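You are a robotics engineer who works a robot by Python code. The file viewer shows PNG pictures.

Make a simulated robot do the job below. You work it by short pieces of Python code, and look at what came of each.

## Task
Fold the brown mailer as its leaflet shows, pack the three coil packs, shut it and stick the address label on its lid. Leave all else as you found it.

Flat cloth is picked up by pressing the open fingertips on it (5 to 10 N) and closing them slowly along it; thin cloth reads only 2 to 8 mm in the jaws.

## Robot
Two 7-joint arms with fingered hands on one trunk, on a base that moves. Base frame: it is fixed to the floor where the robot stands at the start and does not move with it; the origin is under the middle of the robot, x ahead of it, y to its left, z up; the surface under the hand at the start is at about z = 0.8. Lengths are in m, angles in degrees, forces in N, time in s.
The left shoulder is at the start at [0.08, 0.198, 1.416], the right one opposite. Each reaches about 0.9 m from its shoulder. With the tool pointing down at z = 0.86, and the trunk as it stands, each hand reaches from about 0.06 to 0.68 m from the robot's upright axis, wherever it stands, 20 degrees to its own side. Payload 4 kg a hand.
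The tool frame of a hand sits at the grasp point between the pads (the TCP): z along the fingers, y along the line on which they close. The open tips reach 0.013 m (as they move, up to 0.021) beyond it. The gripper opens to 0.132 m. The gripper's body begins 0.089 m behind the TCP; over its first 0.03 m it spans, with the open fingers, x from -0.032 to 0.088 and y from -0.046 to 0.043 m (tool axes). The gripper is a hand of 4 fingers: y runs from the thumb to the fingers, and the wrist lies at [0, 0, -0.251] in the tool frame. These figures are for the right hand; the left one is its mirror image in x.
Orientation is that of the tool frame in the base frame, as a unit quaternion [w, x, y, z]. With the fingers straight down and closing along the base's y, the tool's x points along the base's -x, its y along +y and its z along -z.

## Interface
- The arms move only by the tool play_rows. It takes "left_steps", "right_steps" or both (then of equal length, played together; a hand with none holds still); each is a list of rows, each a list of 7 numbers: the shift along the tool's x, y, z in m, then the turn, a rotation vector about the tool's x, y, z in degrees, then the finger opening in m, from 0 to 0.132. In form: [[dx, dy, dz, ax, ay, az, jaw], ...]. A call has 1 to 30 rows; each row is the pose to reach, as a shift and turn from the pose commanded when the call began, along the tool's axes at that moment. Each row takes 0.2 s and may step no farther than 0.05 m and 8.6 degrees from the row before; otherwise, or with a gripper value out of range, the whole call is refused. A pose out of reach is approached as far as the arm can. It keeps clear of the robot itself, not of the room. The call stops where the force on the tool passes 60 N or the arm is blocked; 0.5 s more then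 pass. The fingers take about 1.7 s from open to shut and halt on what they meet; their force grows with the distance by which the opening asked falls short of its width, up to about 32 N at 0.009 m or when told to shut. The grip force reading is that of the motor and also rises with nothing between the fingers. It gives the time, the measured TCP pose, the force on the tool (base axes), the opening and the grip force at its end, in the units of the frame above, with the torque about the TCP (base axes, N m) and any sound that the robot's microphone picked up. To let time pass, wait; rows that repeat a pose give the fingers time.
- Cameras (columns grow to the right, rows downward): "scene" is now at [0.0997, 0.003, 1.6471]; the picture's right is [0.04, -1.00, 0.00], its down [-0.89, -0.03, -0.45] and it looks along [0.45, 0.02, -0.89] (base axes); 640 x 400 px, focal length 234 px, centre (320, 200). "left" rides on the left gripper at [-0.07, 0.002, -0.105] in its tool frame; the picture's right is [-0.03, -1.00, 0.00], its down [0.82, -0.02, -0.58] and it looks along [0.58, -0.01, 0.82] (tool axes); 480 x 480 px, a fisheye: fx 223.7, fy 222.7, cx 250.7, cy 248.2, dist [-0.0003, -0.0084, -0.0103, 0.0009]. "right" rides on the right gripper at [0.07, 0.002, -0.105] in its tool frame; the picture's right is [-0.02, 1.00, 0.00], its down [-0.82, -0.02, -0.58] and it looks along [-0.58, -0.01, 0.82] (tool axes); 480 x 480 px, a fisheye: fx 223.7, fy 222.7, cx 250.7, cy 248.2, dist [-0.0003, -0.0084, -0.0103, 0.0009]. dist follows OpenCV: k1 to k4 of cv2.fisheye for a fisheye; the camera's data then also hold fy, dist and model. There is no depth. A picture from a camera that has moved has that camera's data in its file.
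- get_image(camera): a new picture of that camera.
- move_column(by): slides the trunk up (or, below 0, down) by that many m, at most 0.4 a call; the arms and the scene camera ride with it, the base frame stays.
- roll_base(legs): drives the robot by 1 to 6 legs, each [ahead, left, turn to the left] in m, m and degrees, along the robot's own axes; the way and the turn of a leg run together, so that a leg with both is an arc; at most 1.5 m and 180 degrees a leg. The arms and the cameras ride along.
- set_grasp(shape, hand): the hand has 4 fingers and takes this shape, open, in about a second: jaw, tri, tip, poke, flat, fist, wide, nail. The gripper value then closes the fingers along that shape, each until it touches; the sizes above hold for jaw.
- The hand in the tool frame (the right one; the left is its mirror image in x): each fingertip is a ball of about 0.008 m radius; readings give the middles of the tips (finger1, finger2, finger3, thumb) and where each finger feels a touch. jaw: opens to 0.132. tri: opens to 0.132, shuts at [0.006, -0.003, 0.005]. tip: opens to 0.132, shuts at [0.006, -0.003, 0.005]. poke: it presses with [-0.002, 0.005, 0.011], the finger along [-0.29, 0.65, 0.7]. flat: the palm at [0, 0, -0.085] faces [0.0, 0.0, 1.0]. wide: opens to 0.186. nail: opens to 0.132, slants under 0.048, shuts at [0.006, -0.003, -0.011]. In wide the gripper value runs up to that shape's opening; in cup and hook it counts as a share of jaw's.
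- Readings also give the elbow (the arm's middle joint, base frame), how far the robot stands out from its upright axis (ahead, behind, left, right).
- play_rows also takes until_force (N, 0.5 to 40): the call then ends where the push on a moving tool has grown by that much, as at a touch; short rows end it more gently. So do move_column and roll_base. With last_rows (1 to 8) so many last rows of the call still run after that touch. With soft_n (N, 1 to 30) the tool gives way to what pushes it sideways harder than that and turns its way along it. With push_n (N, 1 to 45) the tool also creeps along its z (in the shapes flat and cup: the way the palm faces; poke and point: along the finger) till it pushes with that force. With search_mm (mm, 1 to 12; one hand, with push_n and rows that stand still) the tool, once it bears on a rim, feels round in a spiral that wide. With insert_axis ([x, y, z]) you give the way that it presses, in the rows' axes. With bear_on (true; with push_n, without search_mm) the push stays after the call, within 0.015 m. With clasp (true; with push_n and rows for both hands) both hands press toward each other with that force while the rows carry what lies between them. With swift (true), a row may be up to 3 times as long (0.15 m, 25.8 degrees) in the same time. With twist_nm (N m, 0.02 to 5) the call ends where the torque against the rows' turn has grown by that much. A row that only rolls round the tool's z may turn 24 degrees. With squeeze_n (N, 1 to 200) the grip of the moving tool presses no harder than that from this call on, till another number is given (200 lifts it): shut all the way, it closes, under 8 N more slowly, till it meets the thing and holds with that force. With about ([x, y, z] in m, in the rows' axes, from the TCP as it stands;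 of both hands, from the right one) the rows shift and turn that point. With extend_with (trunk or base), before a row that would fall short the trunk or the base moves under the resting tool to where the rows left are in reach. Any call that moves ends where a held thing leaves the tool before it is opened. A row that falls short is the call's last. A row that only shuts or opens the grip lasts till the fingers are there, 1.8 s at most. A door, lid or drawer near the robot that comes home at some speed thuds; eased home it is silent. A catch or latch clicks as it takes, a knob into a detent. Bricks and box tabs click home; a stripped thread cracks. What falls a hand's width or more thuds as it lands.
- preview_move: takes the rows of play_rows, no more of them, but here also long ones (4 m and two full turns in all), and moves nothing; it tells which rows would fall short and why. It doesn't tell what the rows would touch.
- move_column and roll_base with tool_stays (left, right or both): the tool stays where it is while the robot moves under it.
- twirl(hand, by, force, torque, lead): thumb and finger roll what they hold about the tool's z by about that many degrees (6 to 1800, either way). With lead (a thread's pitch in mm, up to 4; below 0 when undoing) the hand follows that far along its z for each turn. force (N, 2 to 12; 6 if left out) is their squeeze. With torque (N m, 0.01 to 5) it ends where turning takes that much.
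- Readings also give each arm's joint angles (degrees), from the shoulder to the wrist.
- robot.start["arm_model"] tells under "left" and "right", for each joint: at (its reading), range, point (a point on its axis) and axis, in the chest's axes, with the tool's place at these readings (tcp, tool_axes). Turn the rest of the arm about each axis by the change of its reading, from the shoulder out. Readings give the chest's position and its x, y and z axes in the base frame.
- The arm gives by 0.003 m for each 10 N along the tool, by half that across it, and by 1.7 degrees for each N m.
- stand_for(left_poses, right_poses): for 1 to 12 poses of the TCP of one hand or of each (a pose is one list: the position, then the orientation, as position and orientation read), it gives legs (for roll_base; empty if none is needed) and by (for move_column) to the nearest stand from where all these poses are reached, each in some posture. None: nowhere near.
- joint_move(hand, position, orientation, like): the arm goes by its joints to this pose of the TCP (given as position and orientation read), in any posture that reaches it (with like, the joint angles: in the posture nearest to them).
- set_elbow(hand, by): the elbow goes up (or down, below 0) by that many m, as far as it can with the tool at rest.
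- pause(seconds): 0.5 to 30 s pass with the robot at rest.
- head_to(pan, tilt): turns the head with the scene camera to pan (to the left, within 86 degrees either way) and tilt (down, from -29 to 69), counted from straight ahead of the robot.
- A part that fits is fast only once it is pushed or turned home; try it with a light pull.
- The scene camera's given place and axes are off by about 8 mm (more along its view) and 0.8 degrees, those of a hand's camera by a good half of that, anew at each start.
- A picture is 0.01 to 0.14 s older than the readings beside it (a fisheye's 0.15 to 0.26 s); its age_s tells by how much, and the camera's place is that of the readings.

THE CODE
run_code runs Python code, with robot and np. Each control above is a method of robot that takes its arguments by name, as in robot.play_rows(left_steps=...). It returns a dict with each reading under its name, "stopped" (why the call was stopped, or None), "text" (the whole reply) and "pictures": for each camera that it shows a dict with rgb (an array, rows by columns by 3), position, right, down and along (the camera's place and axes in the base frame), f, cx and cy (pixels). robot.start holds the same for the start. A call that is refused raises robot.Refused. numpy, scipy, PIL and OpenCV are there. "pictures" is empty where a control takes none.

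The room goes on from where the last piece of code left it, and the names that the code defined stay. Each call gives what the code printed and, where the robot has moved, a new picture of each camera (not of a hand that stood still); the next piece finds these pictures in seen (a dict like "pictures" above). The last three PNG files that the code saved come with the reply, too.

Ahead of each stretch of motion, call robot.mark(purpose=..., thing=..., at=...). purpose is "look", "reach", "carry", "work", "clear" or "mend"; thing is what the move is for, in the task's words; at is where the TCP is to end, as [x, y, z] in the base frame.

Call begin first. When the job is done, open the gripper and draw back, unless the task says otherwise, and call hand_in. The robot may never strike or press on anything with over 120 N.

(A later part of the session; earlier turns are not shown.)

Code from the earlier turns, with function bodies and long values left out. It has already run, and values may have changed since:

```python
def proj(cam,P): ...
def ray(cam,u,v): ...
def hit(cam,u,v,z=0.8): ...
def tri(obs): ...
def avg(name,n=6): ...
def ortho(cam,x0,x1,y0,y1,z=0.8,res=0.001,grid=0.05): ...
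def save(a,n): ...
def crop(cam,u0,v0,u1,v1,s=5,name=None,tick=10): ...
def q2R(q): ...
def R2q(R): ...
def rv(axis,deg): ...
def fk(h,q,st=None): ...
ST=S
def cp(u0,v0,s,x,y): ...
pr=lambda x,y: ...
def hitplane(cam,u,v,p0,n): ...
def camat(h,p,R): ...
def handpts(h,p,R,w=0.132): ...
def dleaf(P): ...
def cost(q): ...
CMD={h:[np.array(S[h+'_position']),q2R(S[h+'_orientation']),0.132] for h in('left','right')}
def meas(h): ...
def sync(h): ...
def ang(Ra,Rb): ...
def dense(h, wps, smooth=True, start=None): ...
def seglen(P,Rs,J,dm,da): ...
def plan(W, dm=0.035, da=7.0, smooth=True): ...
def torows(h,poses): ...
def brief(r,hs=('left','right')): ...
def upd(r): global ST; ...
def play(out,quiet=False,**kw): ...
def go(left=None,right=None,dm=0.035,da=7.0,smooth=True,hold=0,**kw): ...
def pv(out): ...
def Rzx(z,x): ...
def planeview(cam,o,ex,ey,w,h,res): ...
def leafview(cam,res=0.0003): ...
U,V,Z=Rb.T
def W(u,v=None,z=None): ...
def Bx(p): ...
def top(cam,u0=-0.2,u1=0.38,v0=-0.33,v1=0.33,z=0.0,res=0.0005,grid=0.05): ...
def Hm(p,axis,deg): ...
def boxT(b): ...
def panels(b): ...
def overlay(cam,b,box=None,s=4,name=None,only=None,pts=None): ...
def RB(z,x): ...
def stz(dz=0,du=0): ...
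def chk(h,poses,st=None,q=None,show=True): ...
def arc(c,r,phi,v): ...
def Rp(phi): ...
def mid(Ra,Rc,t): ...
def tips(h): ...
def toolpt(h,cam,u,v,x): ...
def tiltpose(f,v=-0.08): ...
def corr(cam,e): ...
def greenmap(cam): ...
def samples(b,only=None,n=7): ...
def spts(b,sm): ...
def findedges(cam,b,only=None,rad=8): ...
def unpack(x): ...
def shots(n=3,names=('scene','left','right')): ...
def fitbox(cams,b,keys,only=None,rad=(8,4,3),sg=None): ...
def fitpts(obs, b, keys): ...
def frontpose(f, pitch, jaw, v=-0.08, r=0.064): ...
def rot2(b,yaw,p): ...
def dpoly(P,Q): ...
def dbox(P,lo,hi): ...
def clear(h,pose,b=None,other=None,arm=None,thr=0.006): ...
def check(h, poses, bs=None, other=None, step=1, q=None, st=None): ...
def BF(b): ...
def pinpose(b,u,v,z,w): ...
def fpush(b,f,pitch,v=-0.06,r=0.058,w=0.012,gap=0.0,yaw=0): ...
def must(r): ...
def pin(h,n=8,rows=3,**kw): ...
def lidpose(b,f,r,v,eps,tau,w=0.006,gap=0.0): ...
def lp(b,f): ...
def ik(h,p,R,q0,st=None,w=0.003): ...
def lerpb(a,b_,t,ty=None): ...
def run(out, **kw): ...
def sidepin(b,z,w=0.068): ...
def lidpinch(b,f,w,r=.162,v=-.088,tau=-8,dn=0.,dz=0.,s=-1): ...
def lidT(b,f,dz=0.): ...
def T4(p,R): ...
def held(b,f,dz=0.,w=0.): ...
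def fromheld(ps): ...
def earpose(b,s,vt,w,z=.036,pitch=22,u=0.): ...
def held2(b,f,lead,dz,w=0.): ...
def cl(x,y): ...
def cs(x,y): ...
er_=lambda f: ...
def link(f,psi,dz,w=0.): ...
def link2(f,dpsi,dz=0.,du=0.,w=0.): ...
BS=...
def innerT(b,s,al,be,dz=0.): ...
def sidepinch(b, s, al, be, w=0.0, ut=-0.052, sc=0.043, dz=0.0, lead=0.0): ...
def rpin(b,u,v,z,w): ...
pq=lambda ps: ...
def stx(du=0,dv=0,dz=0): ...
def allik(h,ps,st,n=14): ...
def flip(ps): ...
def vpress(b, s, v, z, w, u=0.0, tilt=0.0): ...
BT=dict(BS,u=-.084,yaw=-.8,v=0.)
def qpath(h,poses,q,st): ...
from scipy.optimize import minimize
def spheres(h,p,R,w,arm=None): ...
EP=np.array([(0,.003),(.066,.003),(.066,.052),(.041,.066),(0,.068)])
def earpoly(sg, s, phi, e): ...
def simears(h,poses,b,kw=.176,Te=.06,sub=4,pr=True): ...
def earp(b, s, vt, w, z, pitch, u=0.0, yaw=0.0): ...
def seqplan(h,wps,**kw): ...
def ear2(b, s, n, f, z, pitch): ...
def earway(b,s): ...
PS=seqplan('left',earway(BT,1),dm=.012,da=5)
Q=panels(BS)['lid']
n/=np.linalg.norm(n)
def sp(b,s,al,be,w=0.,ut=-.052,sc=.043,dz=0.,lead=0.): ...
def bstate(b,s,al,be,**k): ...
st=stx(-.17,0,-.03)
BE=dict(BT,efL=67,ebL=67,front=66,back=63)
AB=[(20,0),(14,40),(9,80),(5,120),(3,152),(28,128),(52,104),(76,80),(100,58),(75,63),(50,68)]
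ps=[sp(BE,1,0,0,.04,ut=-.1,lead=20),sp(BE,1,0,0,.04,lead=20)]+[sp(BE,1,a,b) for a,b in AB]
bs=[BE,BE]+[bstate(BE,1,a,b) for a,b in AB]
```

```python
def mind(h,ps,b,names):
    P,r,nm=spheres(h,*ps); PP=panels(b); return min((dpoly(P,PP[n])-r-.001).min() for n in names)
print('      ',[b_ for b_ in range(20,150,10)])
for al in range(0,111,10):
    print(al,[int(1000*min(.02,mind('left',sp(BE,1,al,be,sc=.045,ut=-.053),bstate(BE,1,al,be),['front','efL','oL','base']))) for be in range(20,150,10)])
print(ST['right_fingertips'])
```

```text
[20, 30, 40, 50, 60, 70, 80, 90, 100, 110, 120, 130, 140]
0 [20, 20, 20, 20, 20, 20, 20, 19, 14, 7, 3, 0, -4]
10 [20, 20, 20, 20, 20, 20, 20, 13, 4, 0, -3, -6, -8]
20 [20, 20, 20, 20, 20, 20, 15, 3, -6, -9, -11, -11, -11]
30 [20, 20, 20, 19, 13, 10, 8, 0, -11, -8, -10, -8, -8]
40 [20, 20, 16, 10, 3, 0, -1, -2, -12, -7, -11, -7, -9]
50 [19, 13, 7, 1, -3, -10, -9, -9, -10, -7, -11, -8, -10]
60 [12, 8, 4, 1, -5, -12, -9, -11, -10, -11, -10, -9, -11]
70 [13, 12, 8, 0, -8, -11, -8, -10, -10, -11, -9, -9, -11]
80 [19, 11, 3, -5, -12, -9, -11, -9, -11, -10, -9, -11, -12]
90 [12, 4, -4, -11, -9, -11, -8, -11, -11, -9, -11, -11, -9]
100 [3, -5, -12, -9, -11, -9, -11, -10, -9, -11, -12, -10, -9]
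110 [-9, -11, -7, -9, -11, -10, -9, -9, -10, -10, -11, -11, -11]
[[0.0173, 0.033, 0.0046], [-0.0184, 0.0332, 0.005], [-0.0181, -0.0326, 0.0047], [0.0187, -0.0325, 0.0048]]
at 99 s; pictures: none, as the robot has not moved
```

```python
st=stx(-.17,0,0)
_=check('left',earway(BT,1)[::2],None,q=np.array([17,-3,60,34,91,-131,35.]),st=st)
AB=[(8,20),(5,70),(2,125),(22,80),(50,45),(92,22),(45,40)]
ps=[sp(BE,1,0,0,.05,ut=-.1,lead=28),sp(BE,1,0,0,.05,lead=28)]+[sp(BE,1,a,b,sc=.045) for a,b in AB]
_=check('left',ps,None,q=np.array([19,-39,23,78,-50,50,165.]),st=st)
def book(b,s,o,i,u=0.):
    # o,i: (v,z) of the outer and inner tips; camera toward the robot
    o=np.array(o);i=np.array(i); d=o-i; m=(o+i)/2; return vpress(b,s,m[0],m[1],float(np.clip(np.linalg.norm(d)-.016,0,.132)),u,np.degrees(np.arctan2(-d[1],d[0])))
ps=[book(BT,1,(.19,.03),(.18,.12)),book(BT,1,(.121,.05),(.064,.106)),book(BT,1,(.121,.045),(.064,.048)),book(BT,1,(.121,.025),(.0955,.025))]
_=check('left',ps,None,other=rpin(BT,.015,-.035,.016,.085),q=np.array([0,-2,48,71,71,-161,-20.]),st=st)
sync('right'); sync('left'); p,R=meas('right'); print(Bx(p))
F,R0=BF(BS)
w1=(p-R0[:,1]*.105,R,.06); w2=(W(.05,-.2,.16),mid(R,rpin(BT,0,0,0,0)[1]),.07); w3=(W(.075,-.2,.15),rpin(BT,0,0,0,0)[1],.085)
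out=plan({'right':[w1,w2]}); _=check('right',out['right'],BS,step=2)
```

```text
0 l [-0.144  0.215  0.061]  [  30  -16   44   59   85 -120   31] []
1 l [-0.09   0.19   0.034]  [  23    0   30   55   80 -110   27] []
2 l [-0.046  0.162  0.035]  [  17   17   19   45   79 -108   22] []
3 l [-0.08   0.142  0.041]  [  15   12   21   50   83 -117   24] []
4 l [-0.08   0.089  0.045]  [  10   13   19   50   86 -114   24] []
0 l [-0.186  0.235  0.001]  [ 24 -26  12  56 -49  62 156] []
1 l [-0.138  0.235  0.001]  [ 16 -21  14  50 -38  57 152] ['table/tip 5']
2 l [-0.138  0.23   0.034]  [ 14 -30  20  59 -35  49 156] []
3 l [-0.138  0.202  0.055]  [  2 -34  22  66 -16  42  98] []
4 l [-0.139  0.161  0.046]  [-15 -33  25  60  10  48  23] []
5 l [-0.139  0.173  0.078]  [-10 -39  27  69   7  39  53] []
6 l [-0.139  0.157  0.108]  [-17 -44  32  73  22  37  48] []
7 l [-0.14   0.09   0.121]  [-39 -45  42  67  47  53   0] []
8 l [-0.139  0.17   0.103]  [-12 -43  30  74  13  35  67] []
0 l [-0.081  0.19   0.076] e2.8 [  29   47  -12   19  112 -130  -85] []
1 l [-0.083  0.096  0.082]  [   9   10   17   66   87 -124  -52] []
2 l [-0.083  0.093  0.051]  [ -12   10   20   71   46 -124  -35] ['other:mid/dist 8']
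3 l [-0.082  0.108  0.03 ]  [ -12   10   19   68   41 -120  -38] ['other:mid/mid 20']
[ 0.0593 -0.0947  0.1622]
Traceback (most recent call last):
  File "code70", line 13, in <module>
    w1=(p-R0[:,1]*.105,R,.06); w2=(W(.05,-.2,.16),mid(R,rpin(BT,0,0,0,0)[1]),.07); w3=(W(.075,-.2,.15),rpin(BT,0,0,0,0)[1],.085)
                                                  ~~~^^^^^^^^^^^^^^^^^^^^^^^
TypeError: mid() missing 1 required positional argument: 't'
at 99 s; pictures: none, as the robot has not moved
```

```python
Rp=rpin(BT,0,0,0,0)[1]
w1=(p-R0[:,1]*.095,R,.06); w2=(p-R0[:,1]*.125-U*.01,mid(R,Rp,.2),.07)
out=plan({'right':[w1,w2]}); _=check('right',out['right'],BS,step=2)
print(robot.preview_move(right_steps=torows('right',out['right']))['text'])
robot.mark(purpose='clear',thing='mailer lid',at=list(w2[0]))
must(run(out))
robot.mark(purpose='reach',thing='mailer',at=list(w2[0]-U*.17))
r=upd(robot.roll_base(legs=[[-.17,0,0]])); sync('left'); sync('right'); brief(r); print(r['robot x, y, heading'],r['chest position'])
C=shots(3)
overlay(C['scene'],BS,(180,20,480,260),4,'a.png')
```

```text
0 r [ 0.059 -0.136  0.162]  [  24   14   34   23  134 -149   60] []
2 r [ 0.056 -0.19   0.162]  [  30   24   23   24  144 -164   70] []
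4 r [ 0.051 -0.211  0.162]  [  30   34   26    3  131 -164   51] []
6 r [ 0.045 -0.22   0.162] e0.6 [  28   37   27    2  123 -164   40] []
right hand would fall short: row 6, 7 (row 6: joint 4, 6 at its end (1 is at the shoulder); short by 0.008 m and 6.0 degrees; no clear posture reaches the last pose from here; it does with the base 0.0 m ahead and -0.1 to the left; it does with the tool turned by [0.0, -6.0, -14.0] degrees about the base axes; with extend_with the robot looks for a place from which the rows are in reach)
right fingertips at the last pose, as now bent (base frame): [[0.526, -0.209, 0.972], [0.527, -0.223, 0.938], [0.47, -0.253, 0.949], [0.469, -0.24, 0.983]]
t 100.2 stopped: None
  right p [ 0.5059 -0.2269  0.962 ] err [ 4.9  6.1 -0.2] 12.6 F [-0.3, 0.1, -0.8] T [-0.01, 0.0, -0.03] w 0.0675 g 0.1 q [  30.   34.   28.    1.  132. -165.   52.]
  * right hand out of reach, approached as far as the arm can row 6 (row 6: joint 4, 6 at its end (1 is at the shoulder); short by 0.007 m and 6.0 degrees)
  * right joints allow a turn about the tool's z of [120.0, -220.0]
  * stops so far 1
t 102.2 stopped: None
  left p [0.112  0.1363 0.9408] err [0. 0. 0.] 0.0 F [-0.1, 0.3, -1.4] T [-0.01, 0.0, -0.02] w 0.1318 g 0.1 q [  42.  -29.   91.   15.  113. -156.   31.]
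  right p [ 0.3363 -0.2662  0.9623] err [0. 0. 0.] 0.0 F [-0.3, -0.1, 0.9] T [-0.01, -0.02, 0.01] w 0.0675 g 0.1 q [  30.   34.   28.    1.  132. -165.   52.]
  * stops so far 1
[-0.1809, -0.1695, 13.8] [-0.1821, -0.1691, 1.3694]
at 102 s; pictures: scene, right, left, a.png
```

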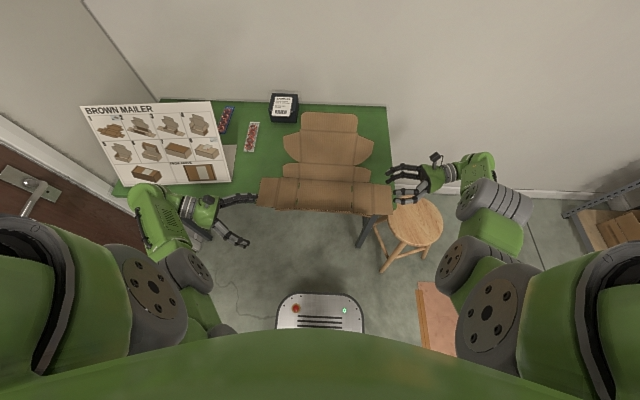

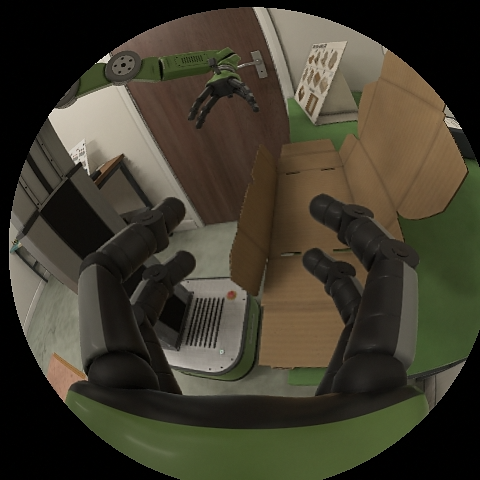

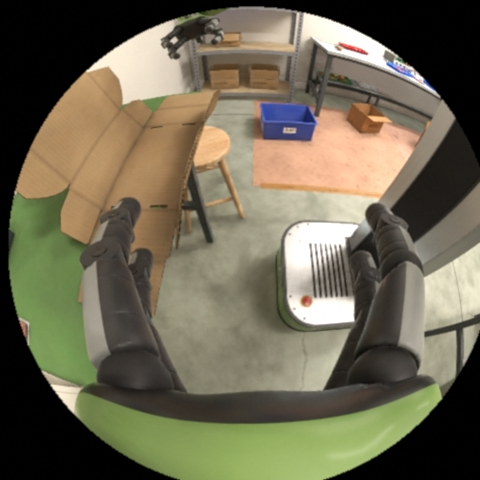

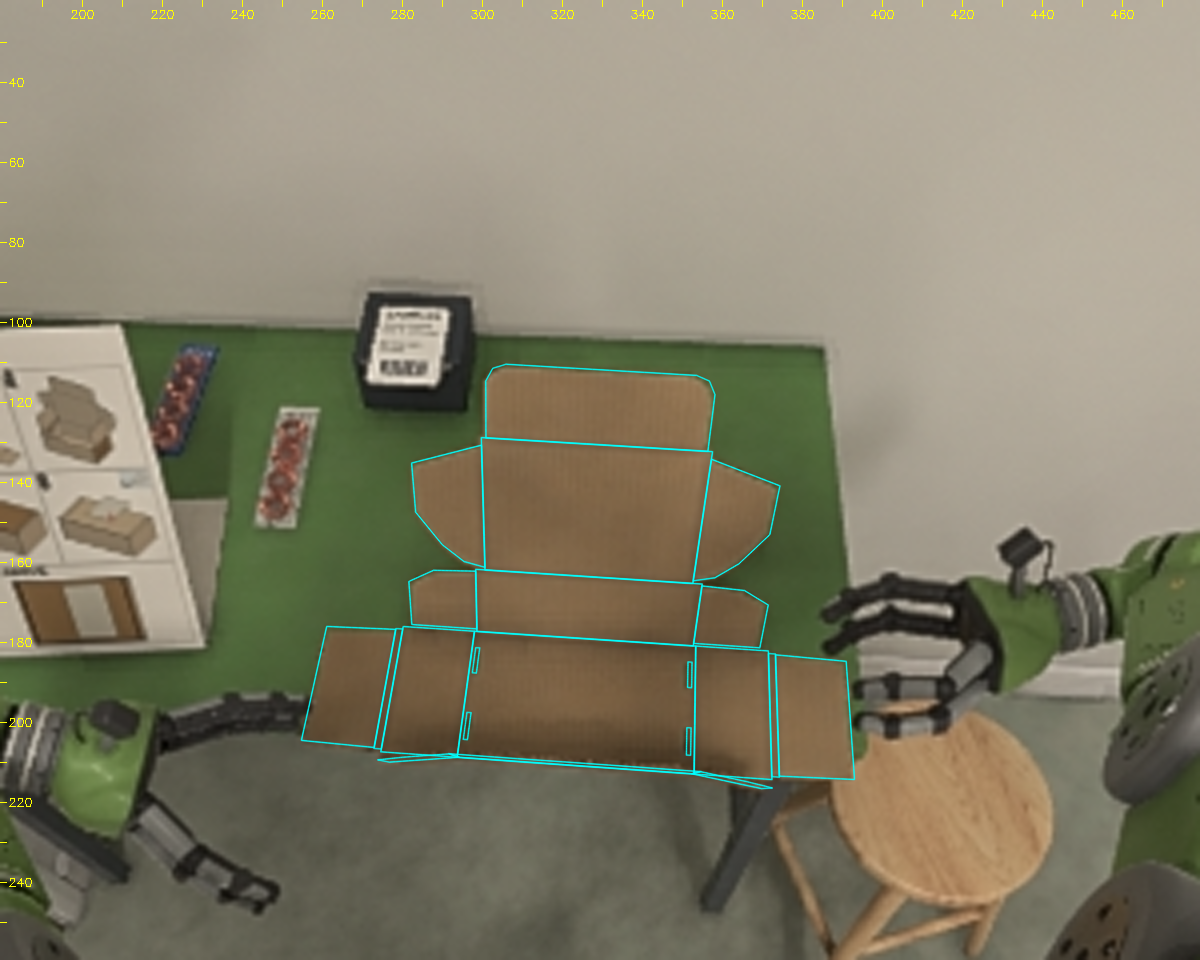

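```python
b=fitbox([C['scene'],C['left'],C['right']],BS,['u','v','yaw','front','back','lid'],rad=(4,3))
edge=[W(-.114,.25,0),W(-.1173,0,0),W(-.12,-.2,0),W(-.121,-.283,0),W(-.05,-.283,0),W(-.113,.3,0)]
overlay(C['right'],b,(200,100,440,420),3,'b.png',pts=edge); overlay(C['left'],b,(0,60,260,380),3,'c.png',pts=edge)
BS=b
F,R0=BF(BT)
pu=lambda u,v,z,w=.08: rpin(BT,u,v,z,w)
wr=[(W(-.10,-.15,.15),mid(CMD['right'][1],Rp,.6),.075),pu(-.012,-.04,.10),pu(-.022,-.03,.04),pu(-.028,-.03,.019)]
out=plan({'right':wr}); _=check('right',out['right'],BS,step=2)
print(robot.preview_move(right_steps=torows('right',out['right']))['text'])
```

```text
[83, 27, 29] 0.53 {'u': -0.0781, 'v': 0.0003, 'yaw': -1.4457, 'front': 68.0, 'back': 65.0241, 'lid': 1.0779}
0 r [-0.12  -0.212  0.162] e0.3 [  28   36   27    2  127 -164   46] []
2 r [-0.116 -0.205  0.161] e0.1 [  24   36   32    2  120 -164   37] []
4 r [-0.111 -0.193  0.159]  [  20   31   40    5  114 -164   31] []
6 r [-0.107 -0.177  0.156]  [  15   25   46   12  108 -164   25] []
8 r [-0.102 -0.159  0.152]  [   9   19   50   22  102 -164   20] []
10 r [-0.098 -0.137  0.147]  [   3   13   49   35   96 -164   16] []
12 r [-0.094 -0.099  0.137]  [  -5   13   37   55   89 -164   13] []
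14 r [-0.093 -0.06   0.12 ]  [ -14   16   21   73   73 -155    1] []
16 r [-0.098 -0.037  0.091]  [ -20   13   17   78   53 -139  -15] []
18 r [-0.112 -0.03   0.019]  [ -22   11   15   71   41 -120  -27] ['table/tip 6', 'base/tip 3']
right hand would fall short: row 1, 2 (row 1: joint 4, 6 at its end (1 is at the shoulder); short by 0.003 m and 7.0 degrees; another posture of the arm reaches the last pose; with extend_with the robot looks for a place from which the rows are in reach)
right fingertips at the last pose, as now bent (base frame): [[0.278, -0.048, 0.813], [0.313, -0.04, 0.813], [0.332, -0.122, 0.813], [0.296, -0.13, 0.813]]
at 102 s; pictures: scene, b.png, c.png
```

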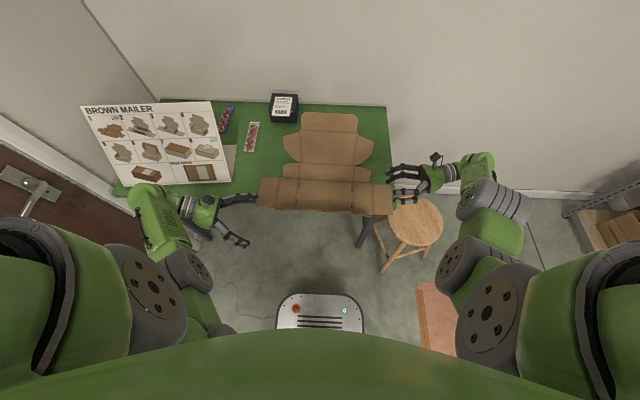

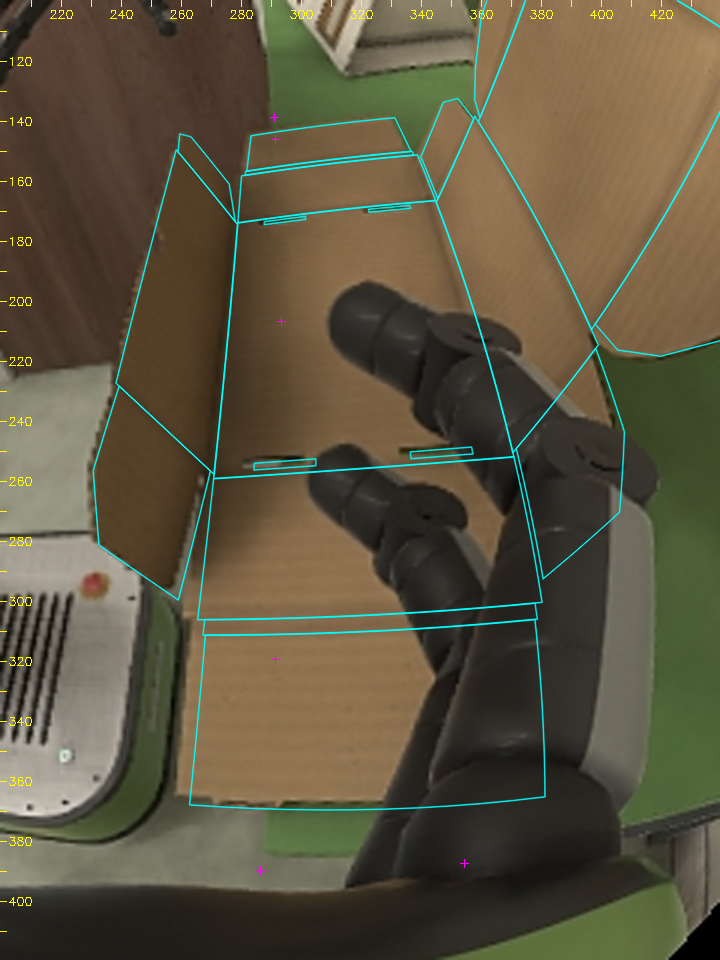

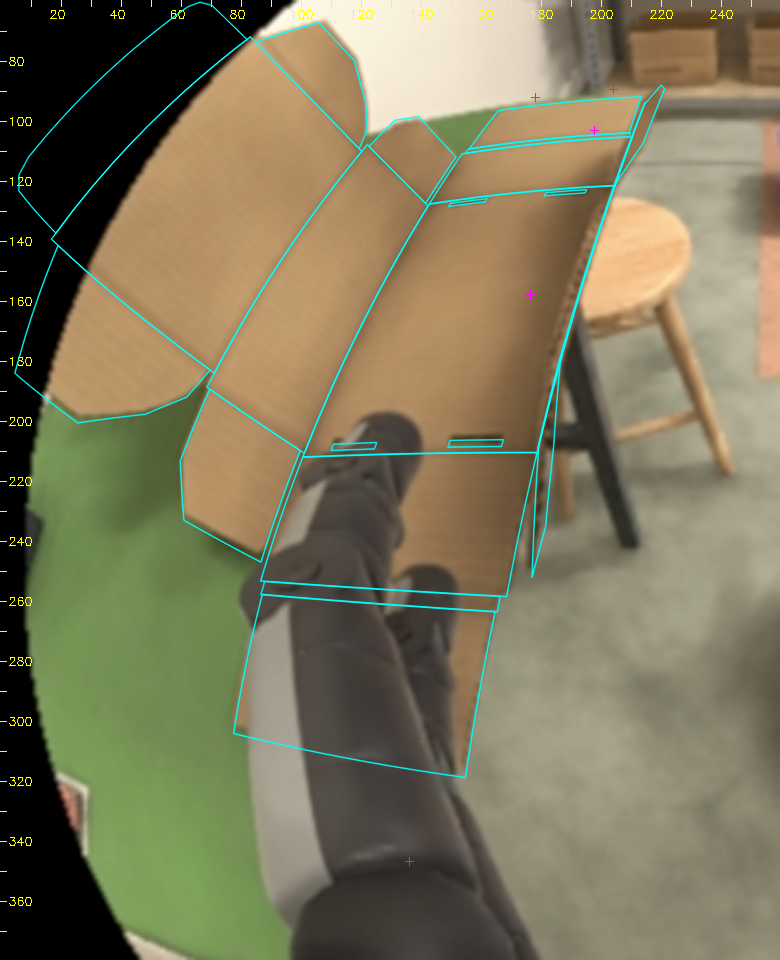

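```python
BT=dict(BS,u=-.086,yaw=-.8,v=0.)
pu=lambda u,v,z,w=.08: rpin(BT,u,v,z,w)
R_=CMD['right'][1]
wr=[(W(-.115,-.17,.16),mid(R_,Rp,.15),.07),(W(-.10,-.12,.14),mid(R_,Rp,.6),.075),pu(-.012,-.04,.095),pu(-.022,-.03,.04),pu(-.028,-.03,.019)]
EW=earway(BT,1)
hov=ear2(BT,1,(-.135,.2),(.005,.245),.085,45)
out=plan({'right':wr,'left':[hov]}); _=check('right',out['right'],BS,out['left'],step=3); _=check('left',out['left'],BS,step=3)
pv=robot.preview_move(right_steps=torows('right',out['right']),left_steps=torows('left',out['left'])); print(pv['text'])
if 'fall short' not in pv['text']:
    robot.mark(purpose='reach',thing='mailer base',at=list(wr[-1][0])); must(run(out))
    robot.mark(purpose='work',thing='mailer',at=list(pu(-.0466,-.03,.019)[0]))
    must(go(right=[pu(-.0466,-.03,.019)],dm=.007,hold=1))
    must(go(right=[pu(-.02,-.037,.022),pu(.013,-.047,.019),pu(.015,-.047,.0165)],dm=.02))
    pin('right',20)
    C=shots(3); b=fitbox([C['scene'],C['left'],C['right']],BT,['u','v','yaw','front','back','lid'],rad=(5,4,3))
    overlay(C['scene'],b,(200,80,440,260),4,'a.png'); overlay(C['left'],b,None,2,'b.png',pts=edge)
```

```text
0 r [-0.119 -0.194  0.162]  [  26   31   33    3  129 -164   49] []
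3 r [-0.112 -0.157  0.158]  [  18   26   39   12  121 -164   41] []
6 r [-0.106 -0.139  0.15 ]  [  11   22   43   20  111 -164   31] []
9 r [-0.1  -0.12  0.14]  [   3   17   43   36  101 -164   22] []
12 r [-0.096 -0.084  0.127]  [  -7   16   29   60   90 -164   15] []
15 r [-0.097 -0.046  0.104]  [ -18   15   17   78   62 -147   -8] []
18 r [-0.114 -0.03   0.019]  [ -22   10   15   71   41 -120  -26] ['table/tip 6', 'base/tip 3']
0 l [-0.242  0.231  0.137]  [  41  -28   82   27  120 -162   40] []
3 l [-0.227  0.232  0.127]  [  40  -24   66   45  124 -164   50] []
6 l [-0.212  0.233  0.117]  [  39  -17   48   62  125 -164   57] []
9 l [-0.197  0.235  0.107]  [  38   -9   31   74  120 -159   57] []
12 l [-0.182  0.236  0.096]  [  36   -6   26   78  111 -150   51] []
15 l [-0.167  0.238  0.086]  [  35   -6   25   77  102 -141   46] []
18 l [-0.153  0.239  0.076]  [  33   -5   25   76   94 -134   42] []
every row is in reach
left fingertips at the last pose, as now bent (base frame): [[0.274, 0.191, 0.884], [0.261, 0.213, 0.859], [0.134, 0.137, 0.859], [0.147, 0.116, 0.884]]
right fingertips at the last pose, as now bent (base frame): [[0.276, -0.048, 0.813], [0.311, -0.041, 0.813], [0.33, -0.122, 0.813], [0.294, -0.131, 0.813]]
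t 107.1 stopped: None
  right p [ 0.3024 -0.085   0.816 ] err [ 1.1  0.5 -3. ] 0.2 F [-0.2, 0.0, 3.3] T [0.09, 0.03, 0.03] w 0.0796 g 0.0 q [ -22.    8.   20.   68.   40. -118.  -28.]
  left p [0.2024 0.166  0.874 ] err [ 1.  -0.7 -1.8] 0.1 F [-0.5, -1.2, -0.5] T [-0.02, 0.0, 0.0] w 0.1313 g 0.1 q [  33.  -22.   69.   36.   83. -118.   23.]
  * right_touch [[0.0188, 0.0503, 0.0141], [-0.018, 0.0499, 0.0142], [-0.0177, -0.0491, 0.0143], None]
  * left joints allow a turn about the tool's z of [210.0, -160.0]
  * right joints allow a turn about the tool's z of [200.0, -140.0]
  * stops so far 1
t 108.4 stopped: None
  right p [ 0.2854 -0.0902  0.8171] err [ 2.3 -0.6 -1.9] 0.3 F [1.2, -0.6, 1.7] T [0.06, -0.01, -0.04] w 0.0796 g 0.1 q [ -22.    3.   24.   70.   40. -119.  -26.]
  * right_touch [[0.0208, 0.0491, 0.0135], [-0.0184, 0.0493, 0.0146], None, None]
  * right joints allow a turn about the tool's z of [200.0, -140.0]
  * stops so far 1
t 109.7 stopped: None
  right p [ 0.3491 -0.0909  0.8167] err [2.2 1.7 0.2] 0.2 F [-2.7, -0.5, 5.3] T [0.09, 0.05, 0.07] w 0.0794 g 0.0 q [ -18.   16.   18.   58.   37. -113.  -34.]
  * right_touch [[0.0183, 0.0495, 0.014], [-0.0194, 0.0504, 0.0142], [-0.0183, -0.0503, 0.0139], None]
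  * right joints allow a turn about the tool's z of [210.0, -140.0]
  * stops so far 1
t 110.7 stopped: None
  right p [ 0.3506 -0.0911  0.8172] err [-0.1 -0.   8.6] 0.0 F [-6.6, -2.2, 20.6] T [0.05, 0.07, 0.02] w 0.0795 g 0.1 q [ -18.   16.   18.   58.   36. -112.  -35.]
  * left_mean force [0.31, 0.23, 0.03]
  * right_mean force [-4.88, -1.64, 16.11]
  * right_still pressing with 20
  * right_touch [[0.0205, 0.0504, 0.0134], [-0.0161, 0.0492, 0.014], [-0.0164, -0.05, 0.0136], None]
  * right joints allow a turn about the tool's z of [210.0, -130.0]
  * stops so far 1
[87, 22, 20] 0.51 {'u': -0.0817, 'v': -0.0007, 'yaw': -1.0409, 'front': 65.1276, 'back': 64.0109, 'lid': 4.3867}
at 111 s; pictures: scene, right, left, a.png, b.png
```

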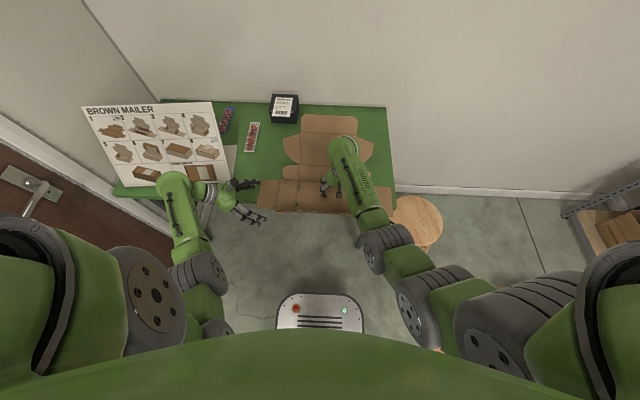

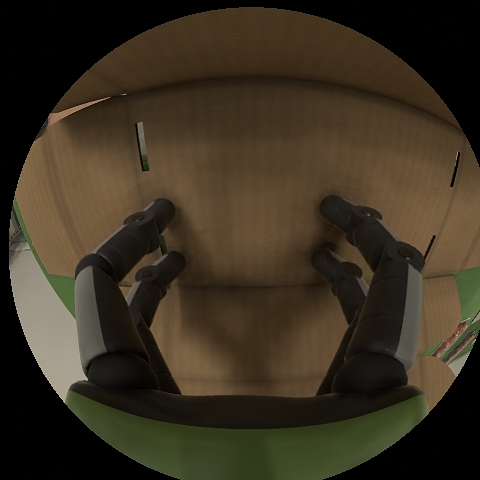

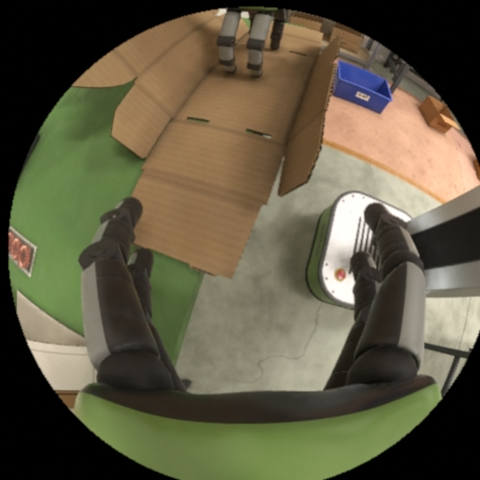

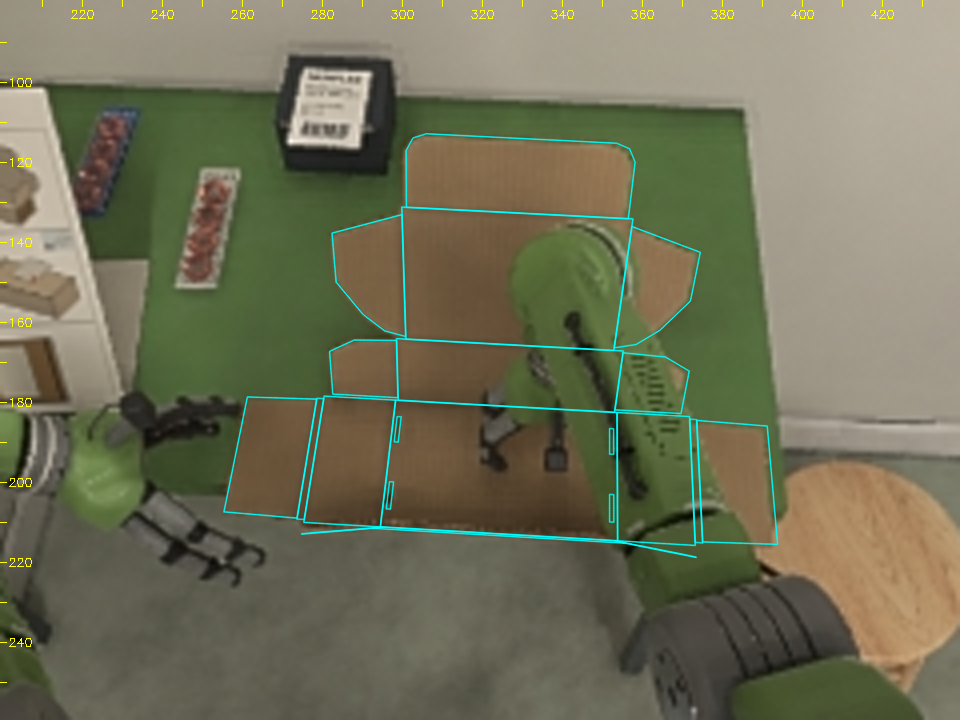

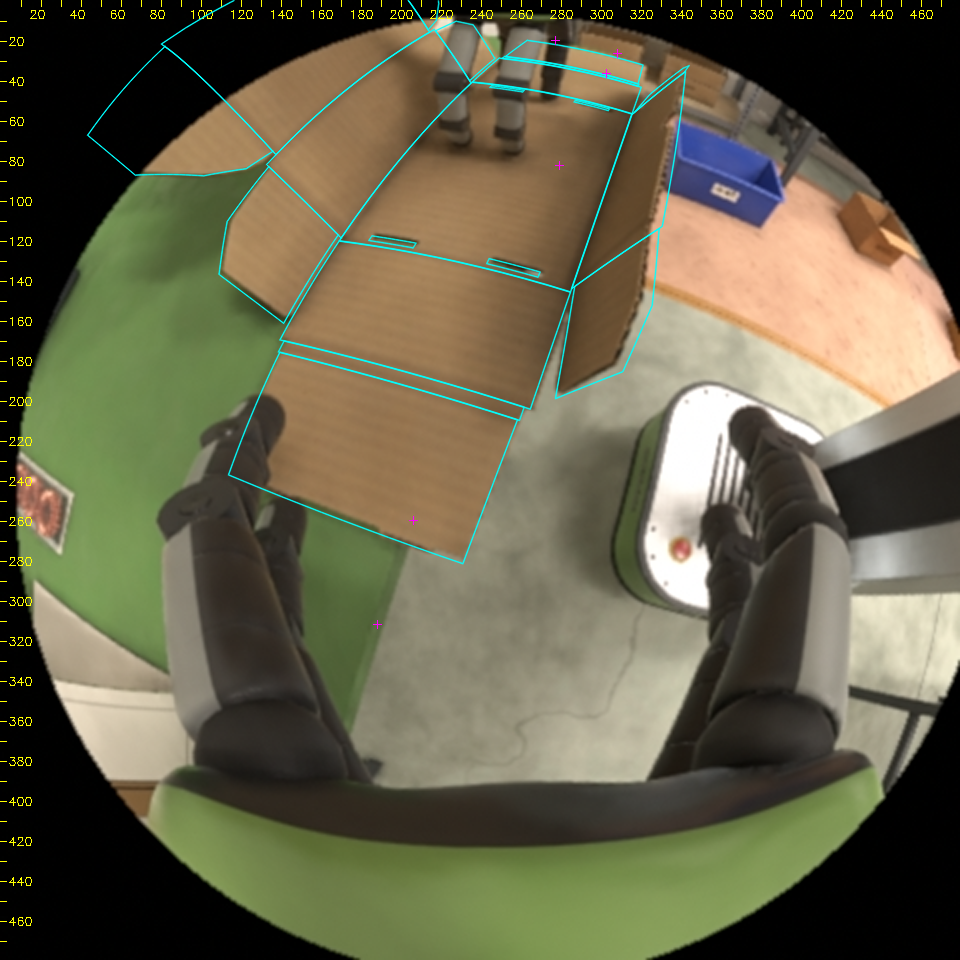

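```python
BS=dict(b,front=68); EW=earway(BS,1)
out=plan({'left':EW[1:5]},dm=.016,da=5)
pv=robot.preview_move(left_steps=torows('left',out['left'])); print(pv['text'],len(out['left']))
if 'fall short' not in pv['text']:
    robot.mark(purpose='work',thing='mailer left ears',at=list(EW[-1][0])); must(run(out))
    C=shots(2); bb=dict(BS,front=71,efL=70)
    overlay(C['scene'],bb,(200,80,440,260),4,'a.png'); overlay(C['left'],bb,None,2,'b.png')
```

```text
every row is in reach
left fingertips at the last pose, as now bent (base frame): [[0.4, 0.129, 0.843], [0.392, 0.153, 0.818], [0.254, 0.099, 0.818], [0.265, 0.075, 0.843]] 12
t 113.6 stopped: None
  left p [0.326  0.1156 0.8348] err [ 0.1 -1.1 -0. ] 0.4 F [-0.7, 2.0, -0.7] T [-0.03, 0.02, -0.09] w 0.1312 g 0.1 q [  16.   14.   40.   20.   76. -101.   13.]
  * left_touch [None, None, None, [-0.0225, -0.0714, 0.011]]
  * right_still pressing with 20
  * right_touch [[0.0196, 0.0502, 0.0146], [-0.0162, 0.0508, 0.0139], [-0.017, -0.0502, 0.0148], None]
  * left joints allow a turn about the tool's z of [190.0, -160.0]
  * stops so far 1
at 114 s; pictures: scene, left, a.png, b.png
```

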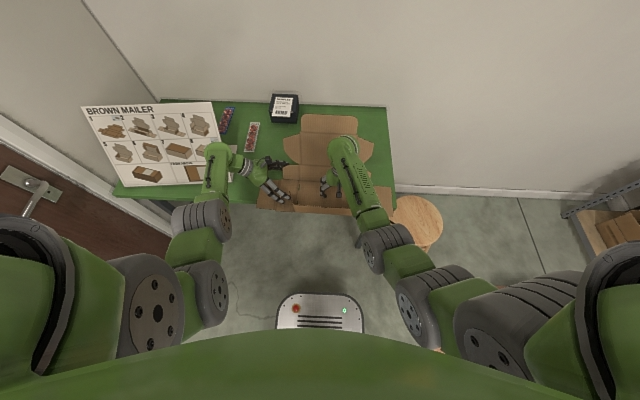

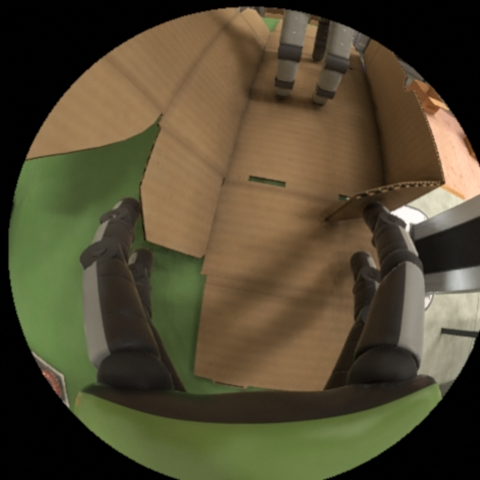

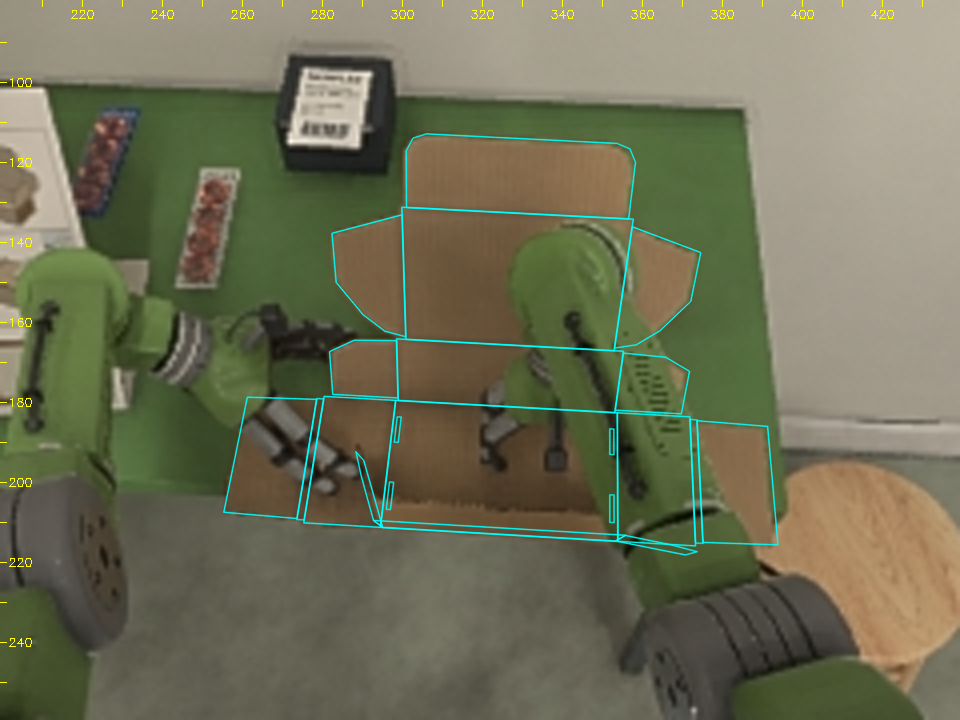

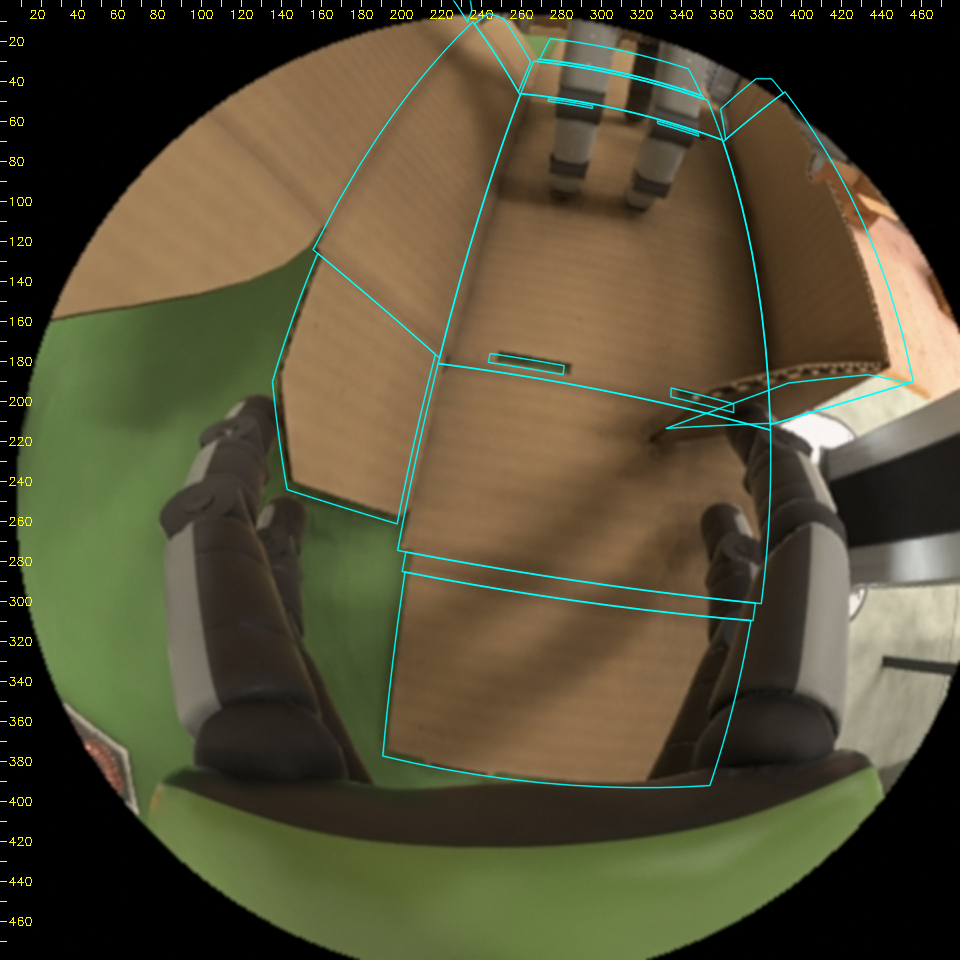

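```python
BS=dict(BS,u=BS['u']-.001); EW=earway(BS,1)
wp=EW[5:8]+[ear2(BS,1,(-.043,.083),(.048,.083),.055,41)]
out=plan({'left':wp},dm=.014,da=5); out['left']+=[out['left'][-1]]*2
pv=robot.preview_move(left_steps=torows('left',out['left'])); print(pv['text'],len(out['left']))
if 'fall short' not in pv['text']:
    must(run(out))
    C=shots(2); bb=fitbox([C['scene'],C['left']],dict(BS,front=66,back=60,efL=128,ebL=128),['front','back','efL','ebL'],rad=(10,6,3))
    overlay(C['scene'],bb,(200,80,440,260),4,'a.png'); overlay(C['left'],bb,None,2,'b.png')
```

```text
every row is in reach
left fingertips at the last pose, as now bent (base frame): [[0.383, 0.048, 0.854], [0.378, 0.071, 0.827], [0.233, 0.039, 0.827], [0.238, 0.016, 0.854]] 10
t 116.9 stopped: None
  left p [0.308  0.0473 0.843 ] err [ 1.5  0.5 -1.7] 0.2 F [0.1, -0.7, 0.3] T [-0.02, 0.04, -0.02] w 0.077 g 0.0 q [  11.    8.   44.   21.   82. -107.   14.]
  * left_mean force [1.66, 3.2, -1.44]
  * left_touch [[-0.0263, 0.0282, -0.0857], None, None, None]
  * right_mean force [-5.16, -7.37, 20.33]
  * right_still pressing with 20
  * right_touch [[0.0192, 0.0489, 0.0131], [-0.0221, 0.0505, 0.0101], [-0.0176, -0.0476, 0.0137], None]
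  * left joints allow a turn about the tool's z of [200.0, -160.0]
  * stops so far 1
[30, 0] 0.97 {'front': 66.0, 'back': 74.7702, 'efL': 128.0, 'ebL': 128.0}
at 117 s; pictures: scene, right, left, a.png, b.png
```

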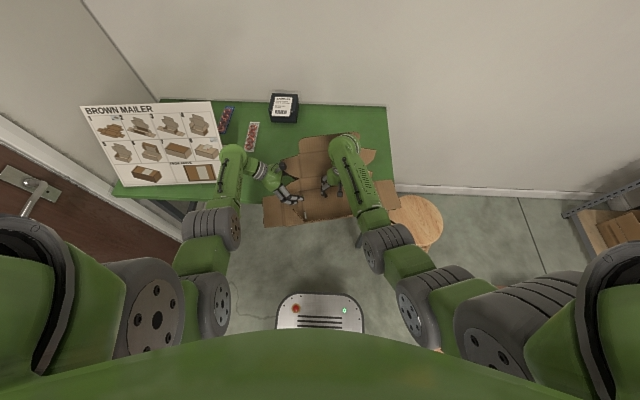

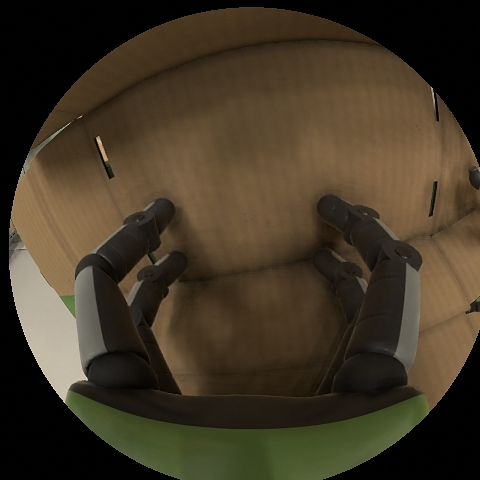

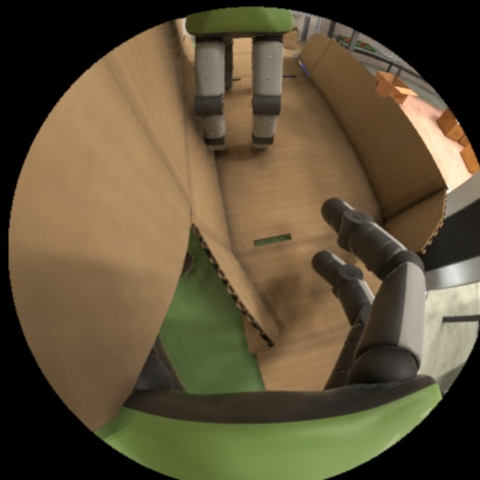

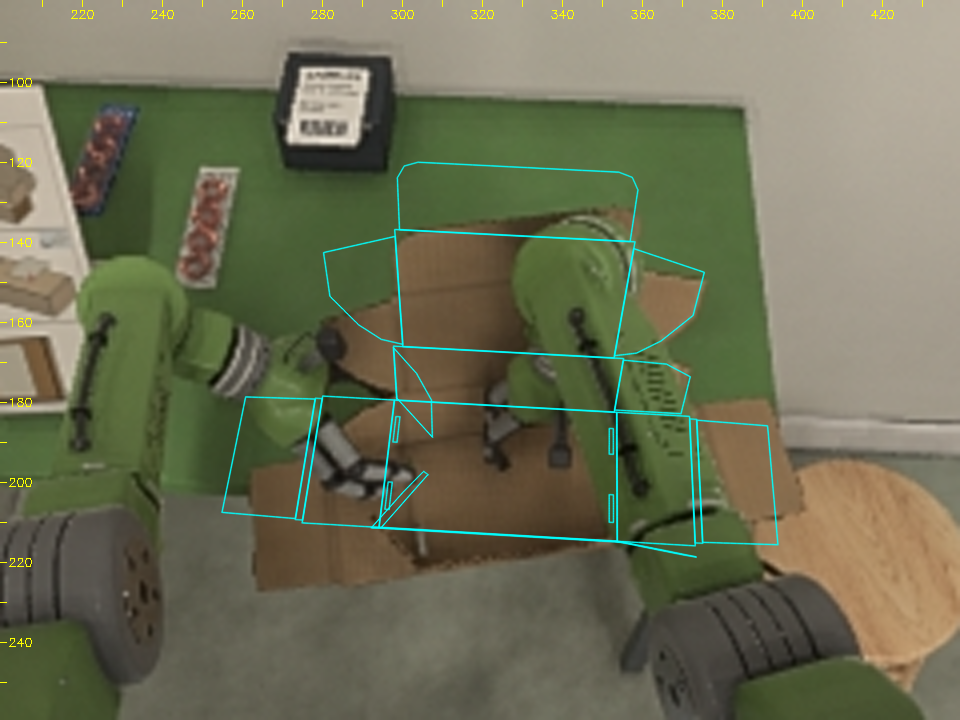

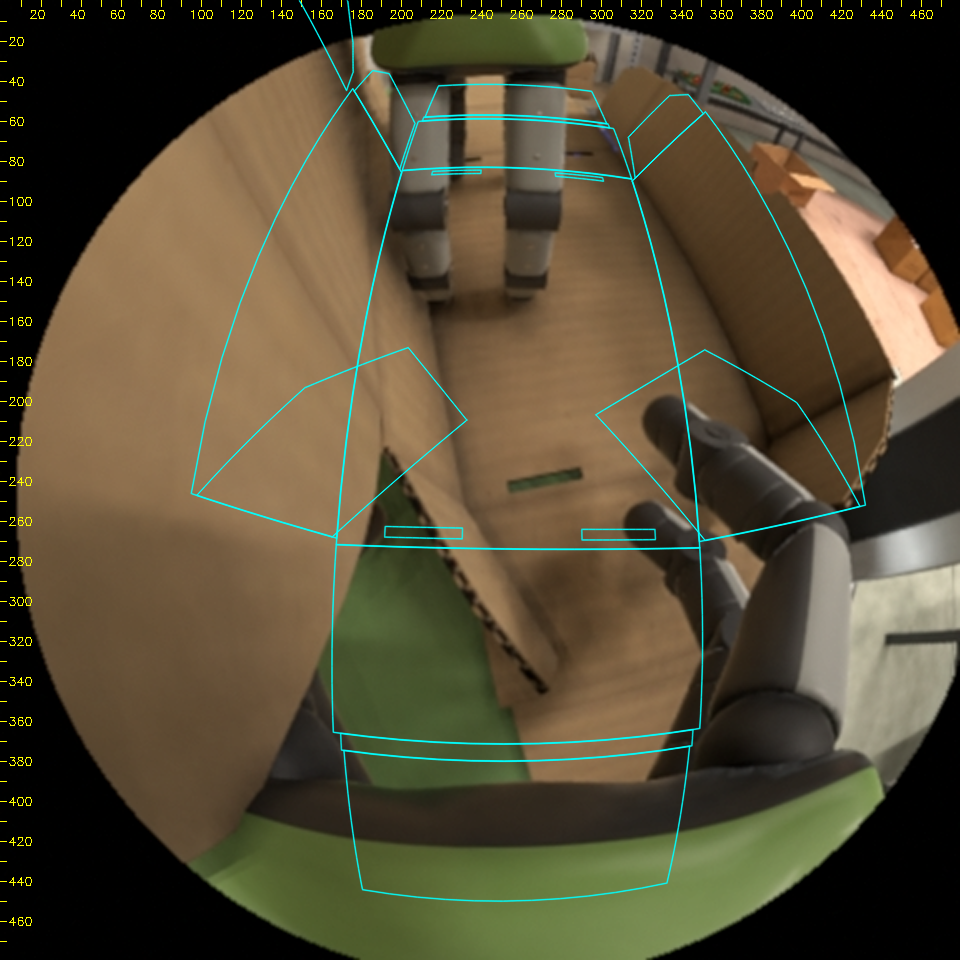

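```python
b0=dict(BS,u=-.094,v=-.003,yaw=11.5,front=66,back=85,lid=4,efL=30,ebL=18)
obs=[(C['left'],'slotL1',3,253.5,241),(C['left'],'slotL1',2,291,233),(C['scene'],'iL',1,263,227),(C['scene'],'iL',2,262,196),(C['scene'],'iR',2,392,179.5),(C['scene'],'iR',1,401,207),(C['left'],'back',3,192,223),(C['left'],'front',2,445,188)]
P=panels(b0)
for o in obs: print(o[1:],proj(o[0],P[o[1]][o[2]]).round())
overlay(C['scene'],b0,(200,80,440,260),4,'a.png'); overlay(C['left'],b0,None,2,'b.png'); overlay(C['right'],b0,None,2,'c.png');
```

```text
('slotL1', 3, 253.5, 241) [279. 269.]
('slotL1', 2, 291, 233) [240. 277.]
('iL', 1, 263, 227) [258. 224.]
('iL', 2, 262, 196) [256. 194.]
('iR', 2, 392, 179.5) [386. 176.]
('iR', 1, 401, 207) [396. 204.]
('back', 3, 192, 223) [214. 283.]
('front', 2, 445, 188) [451. 215.]
at 117 s; pictures: a.png, b.png, c.png
```

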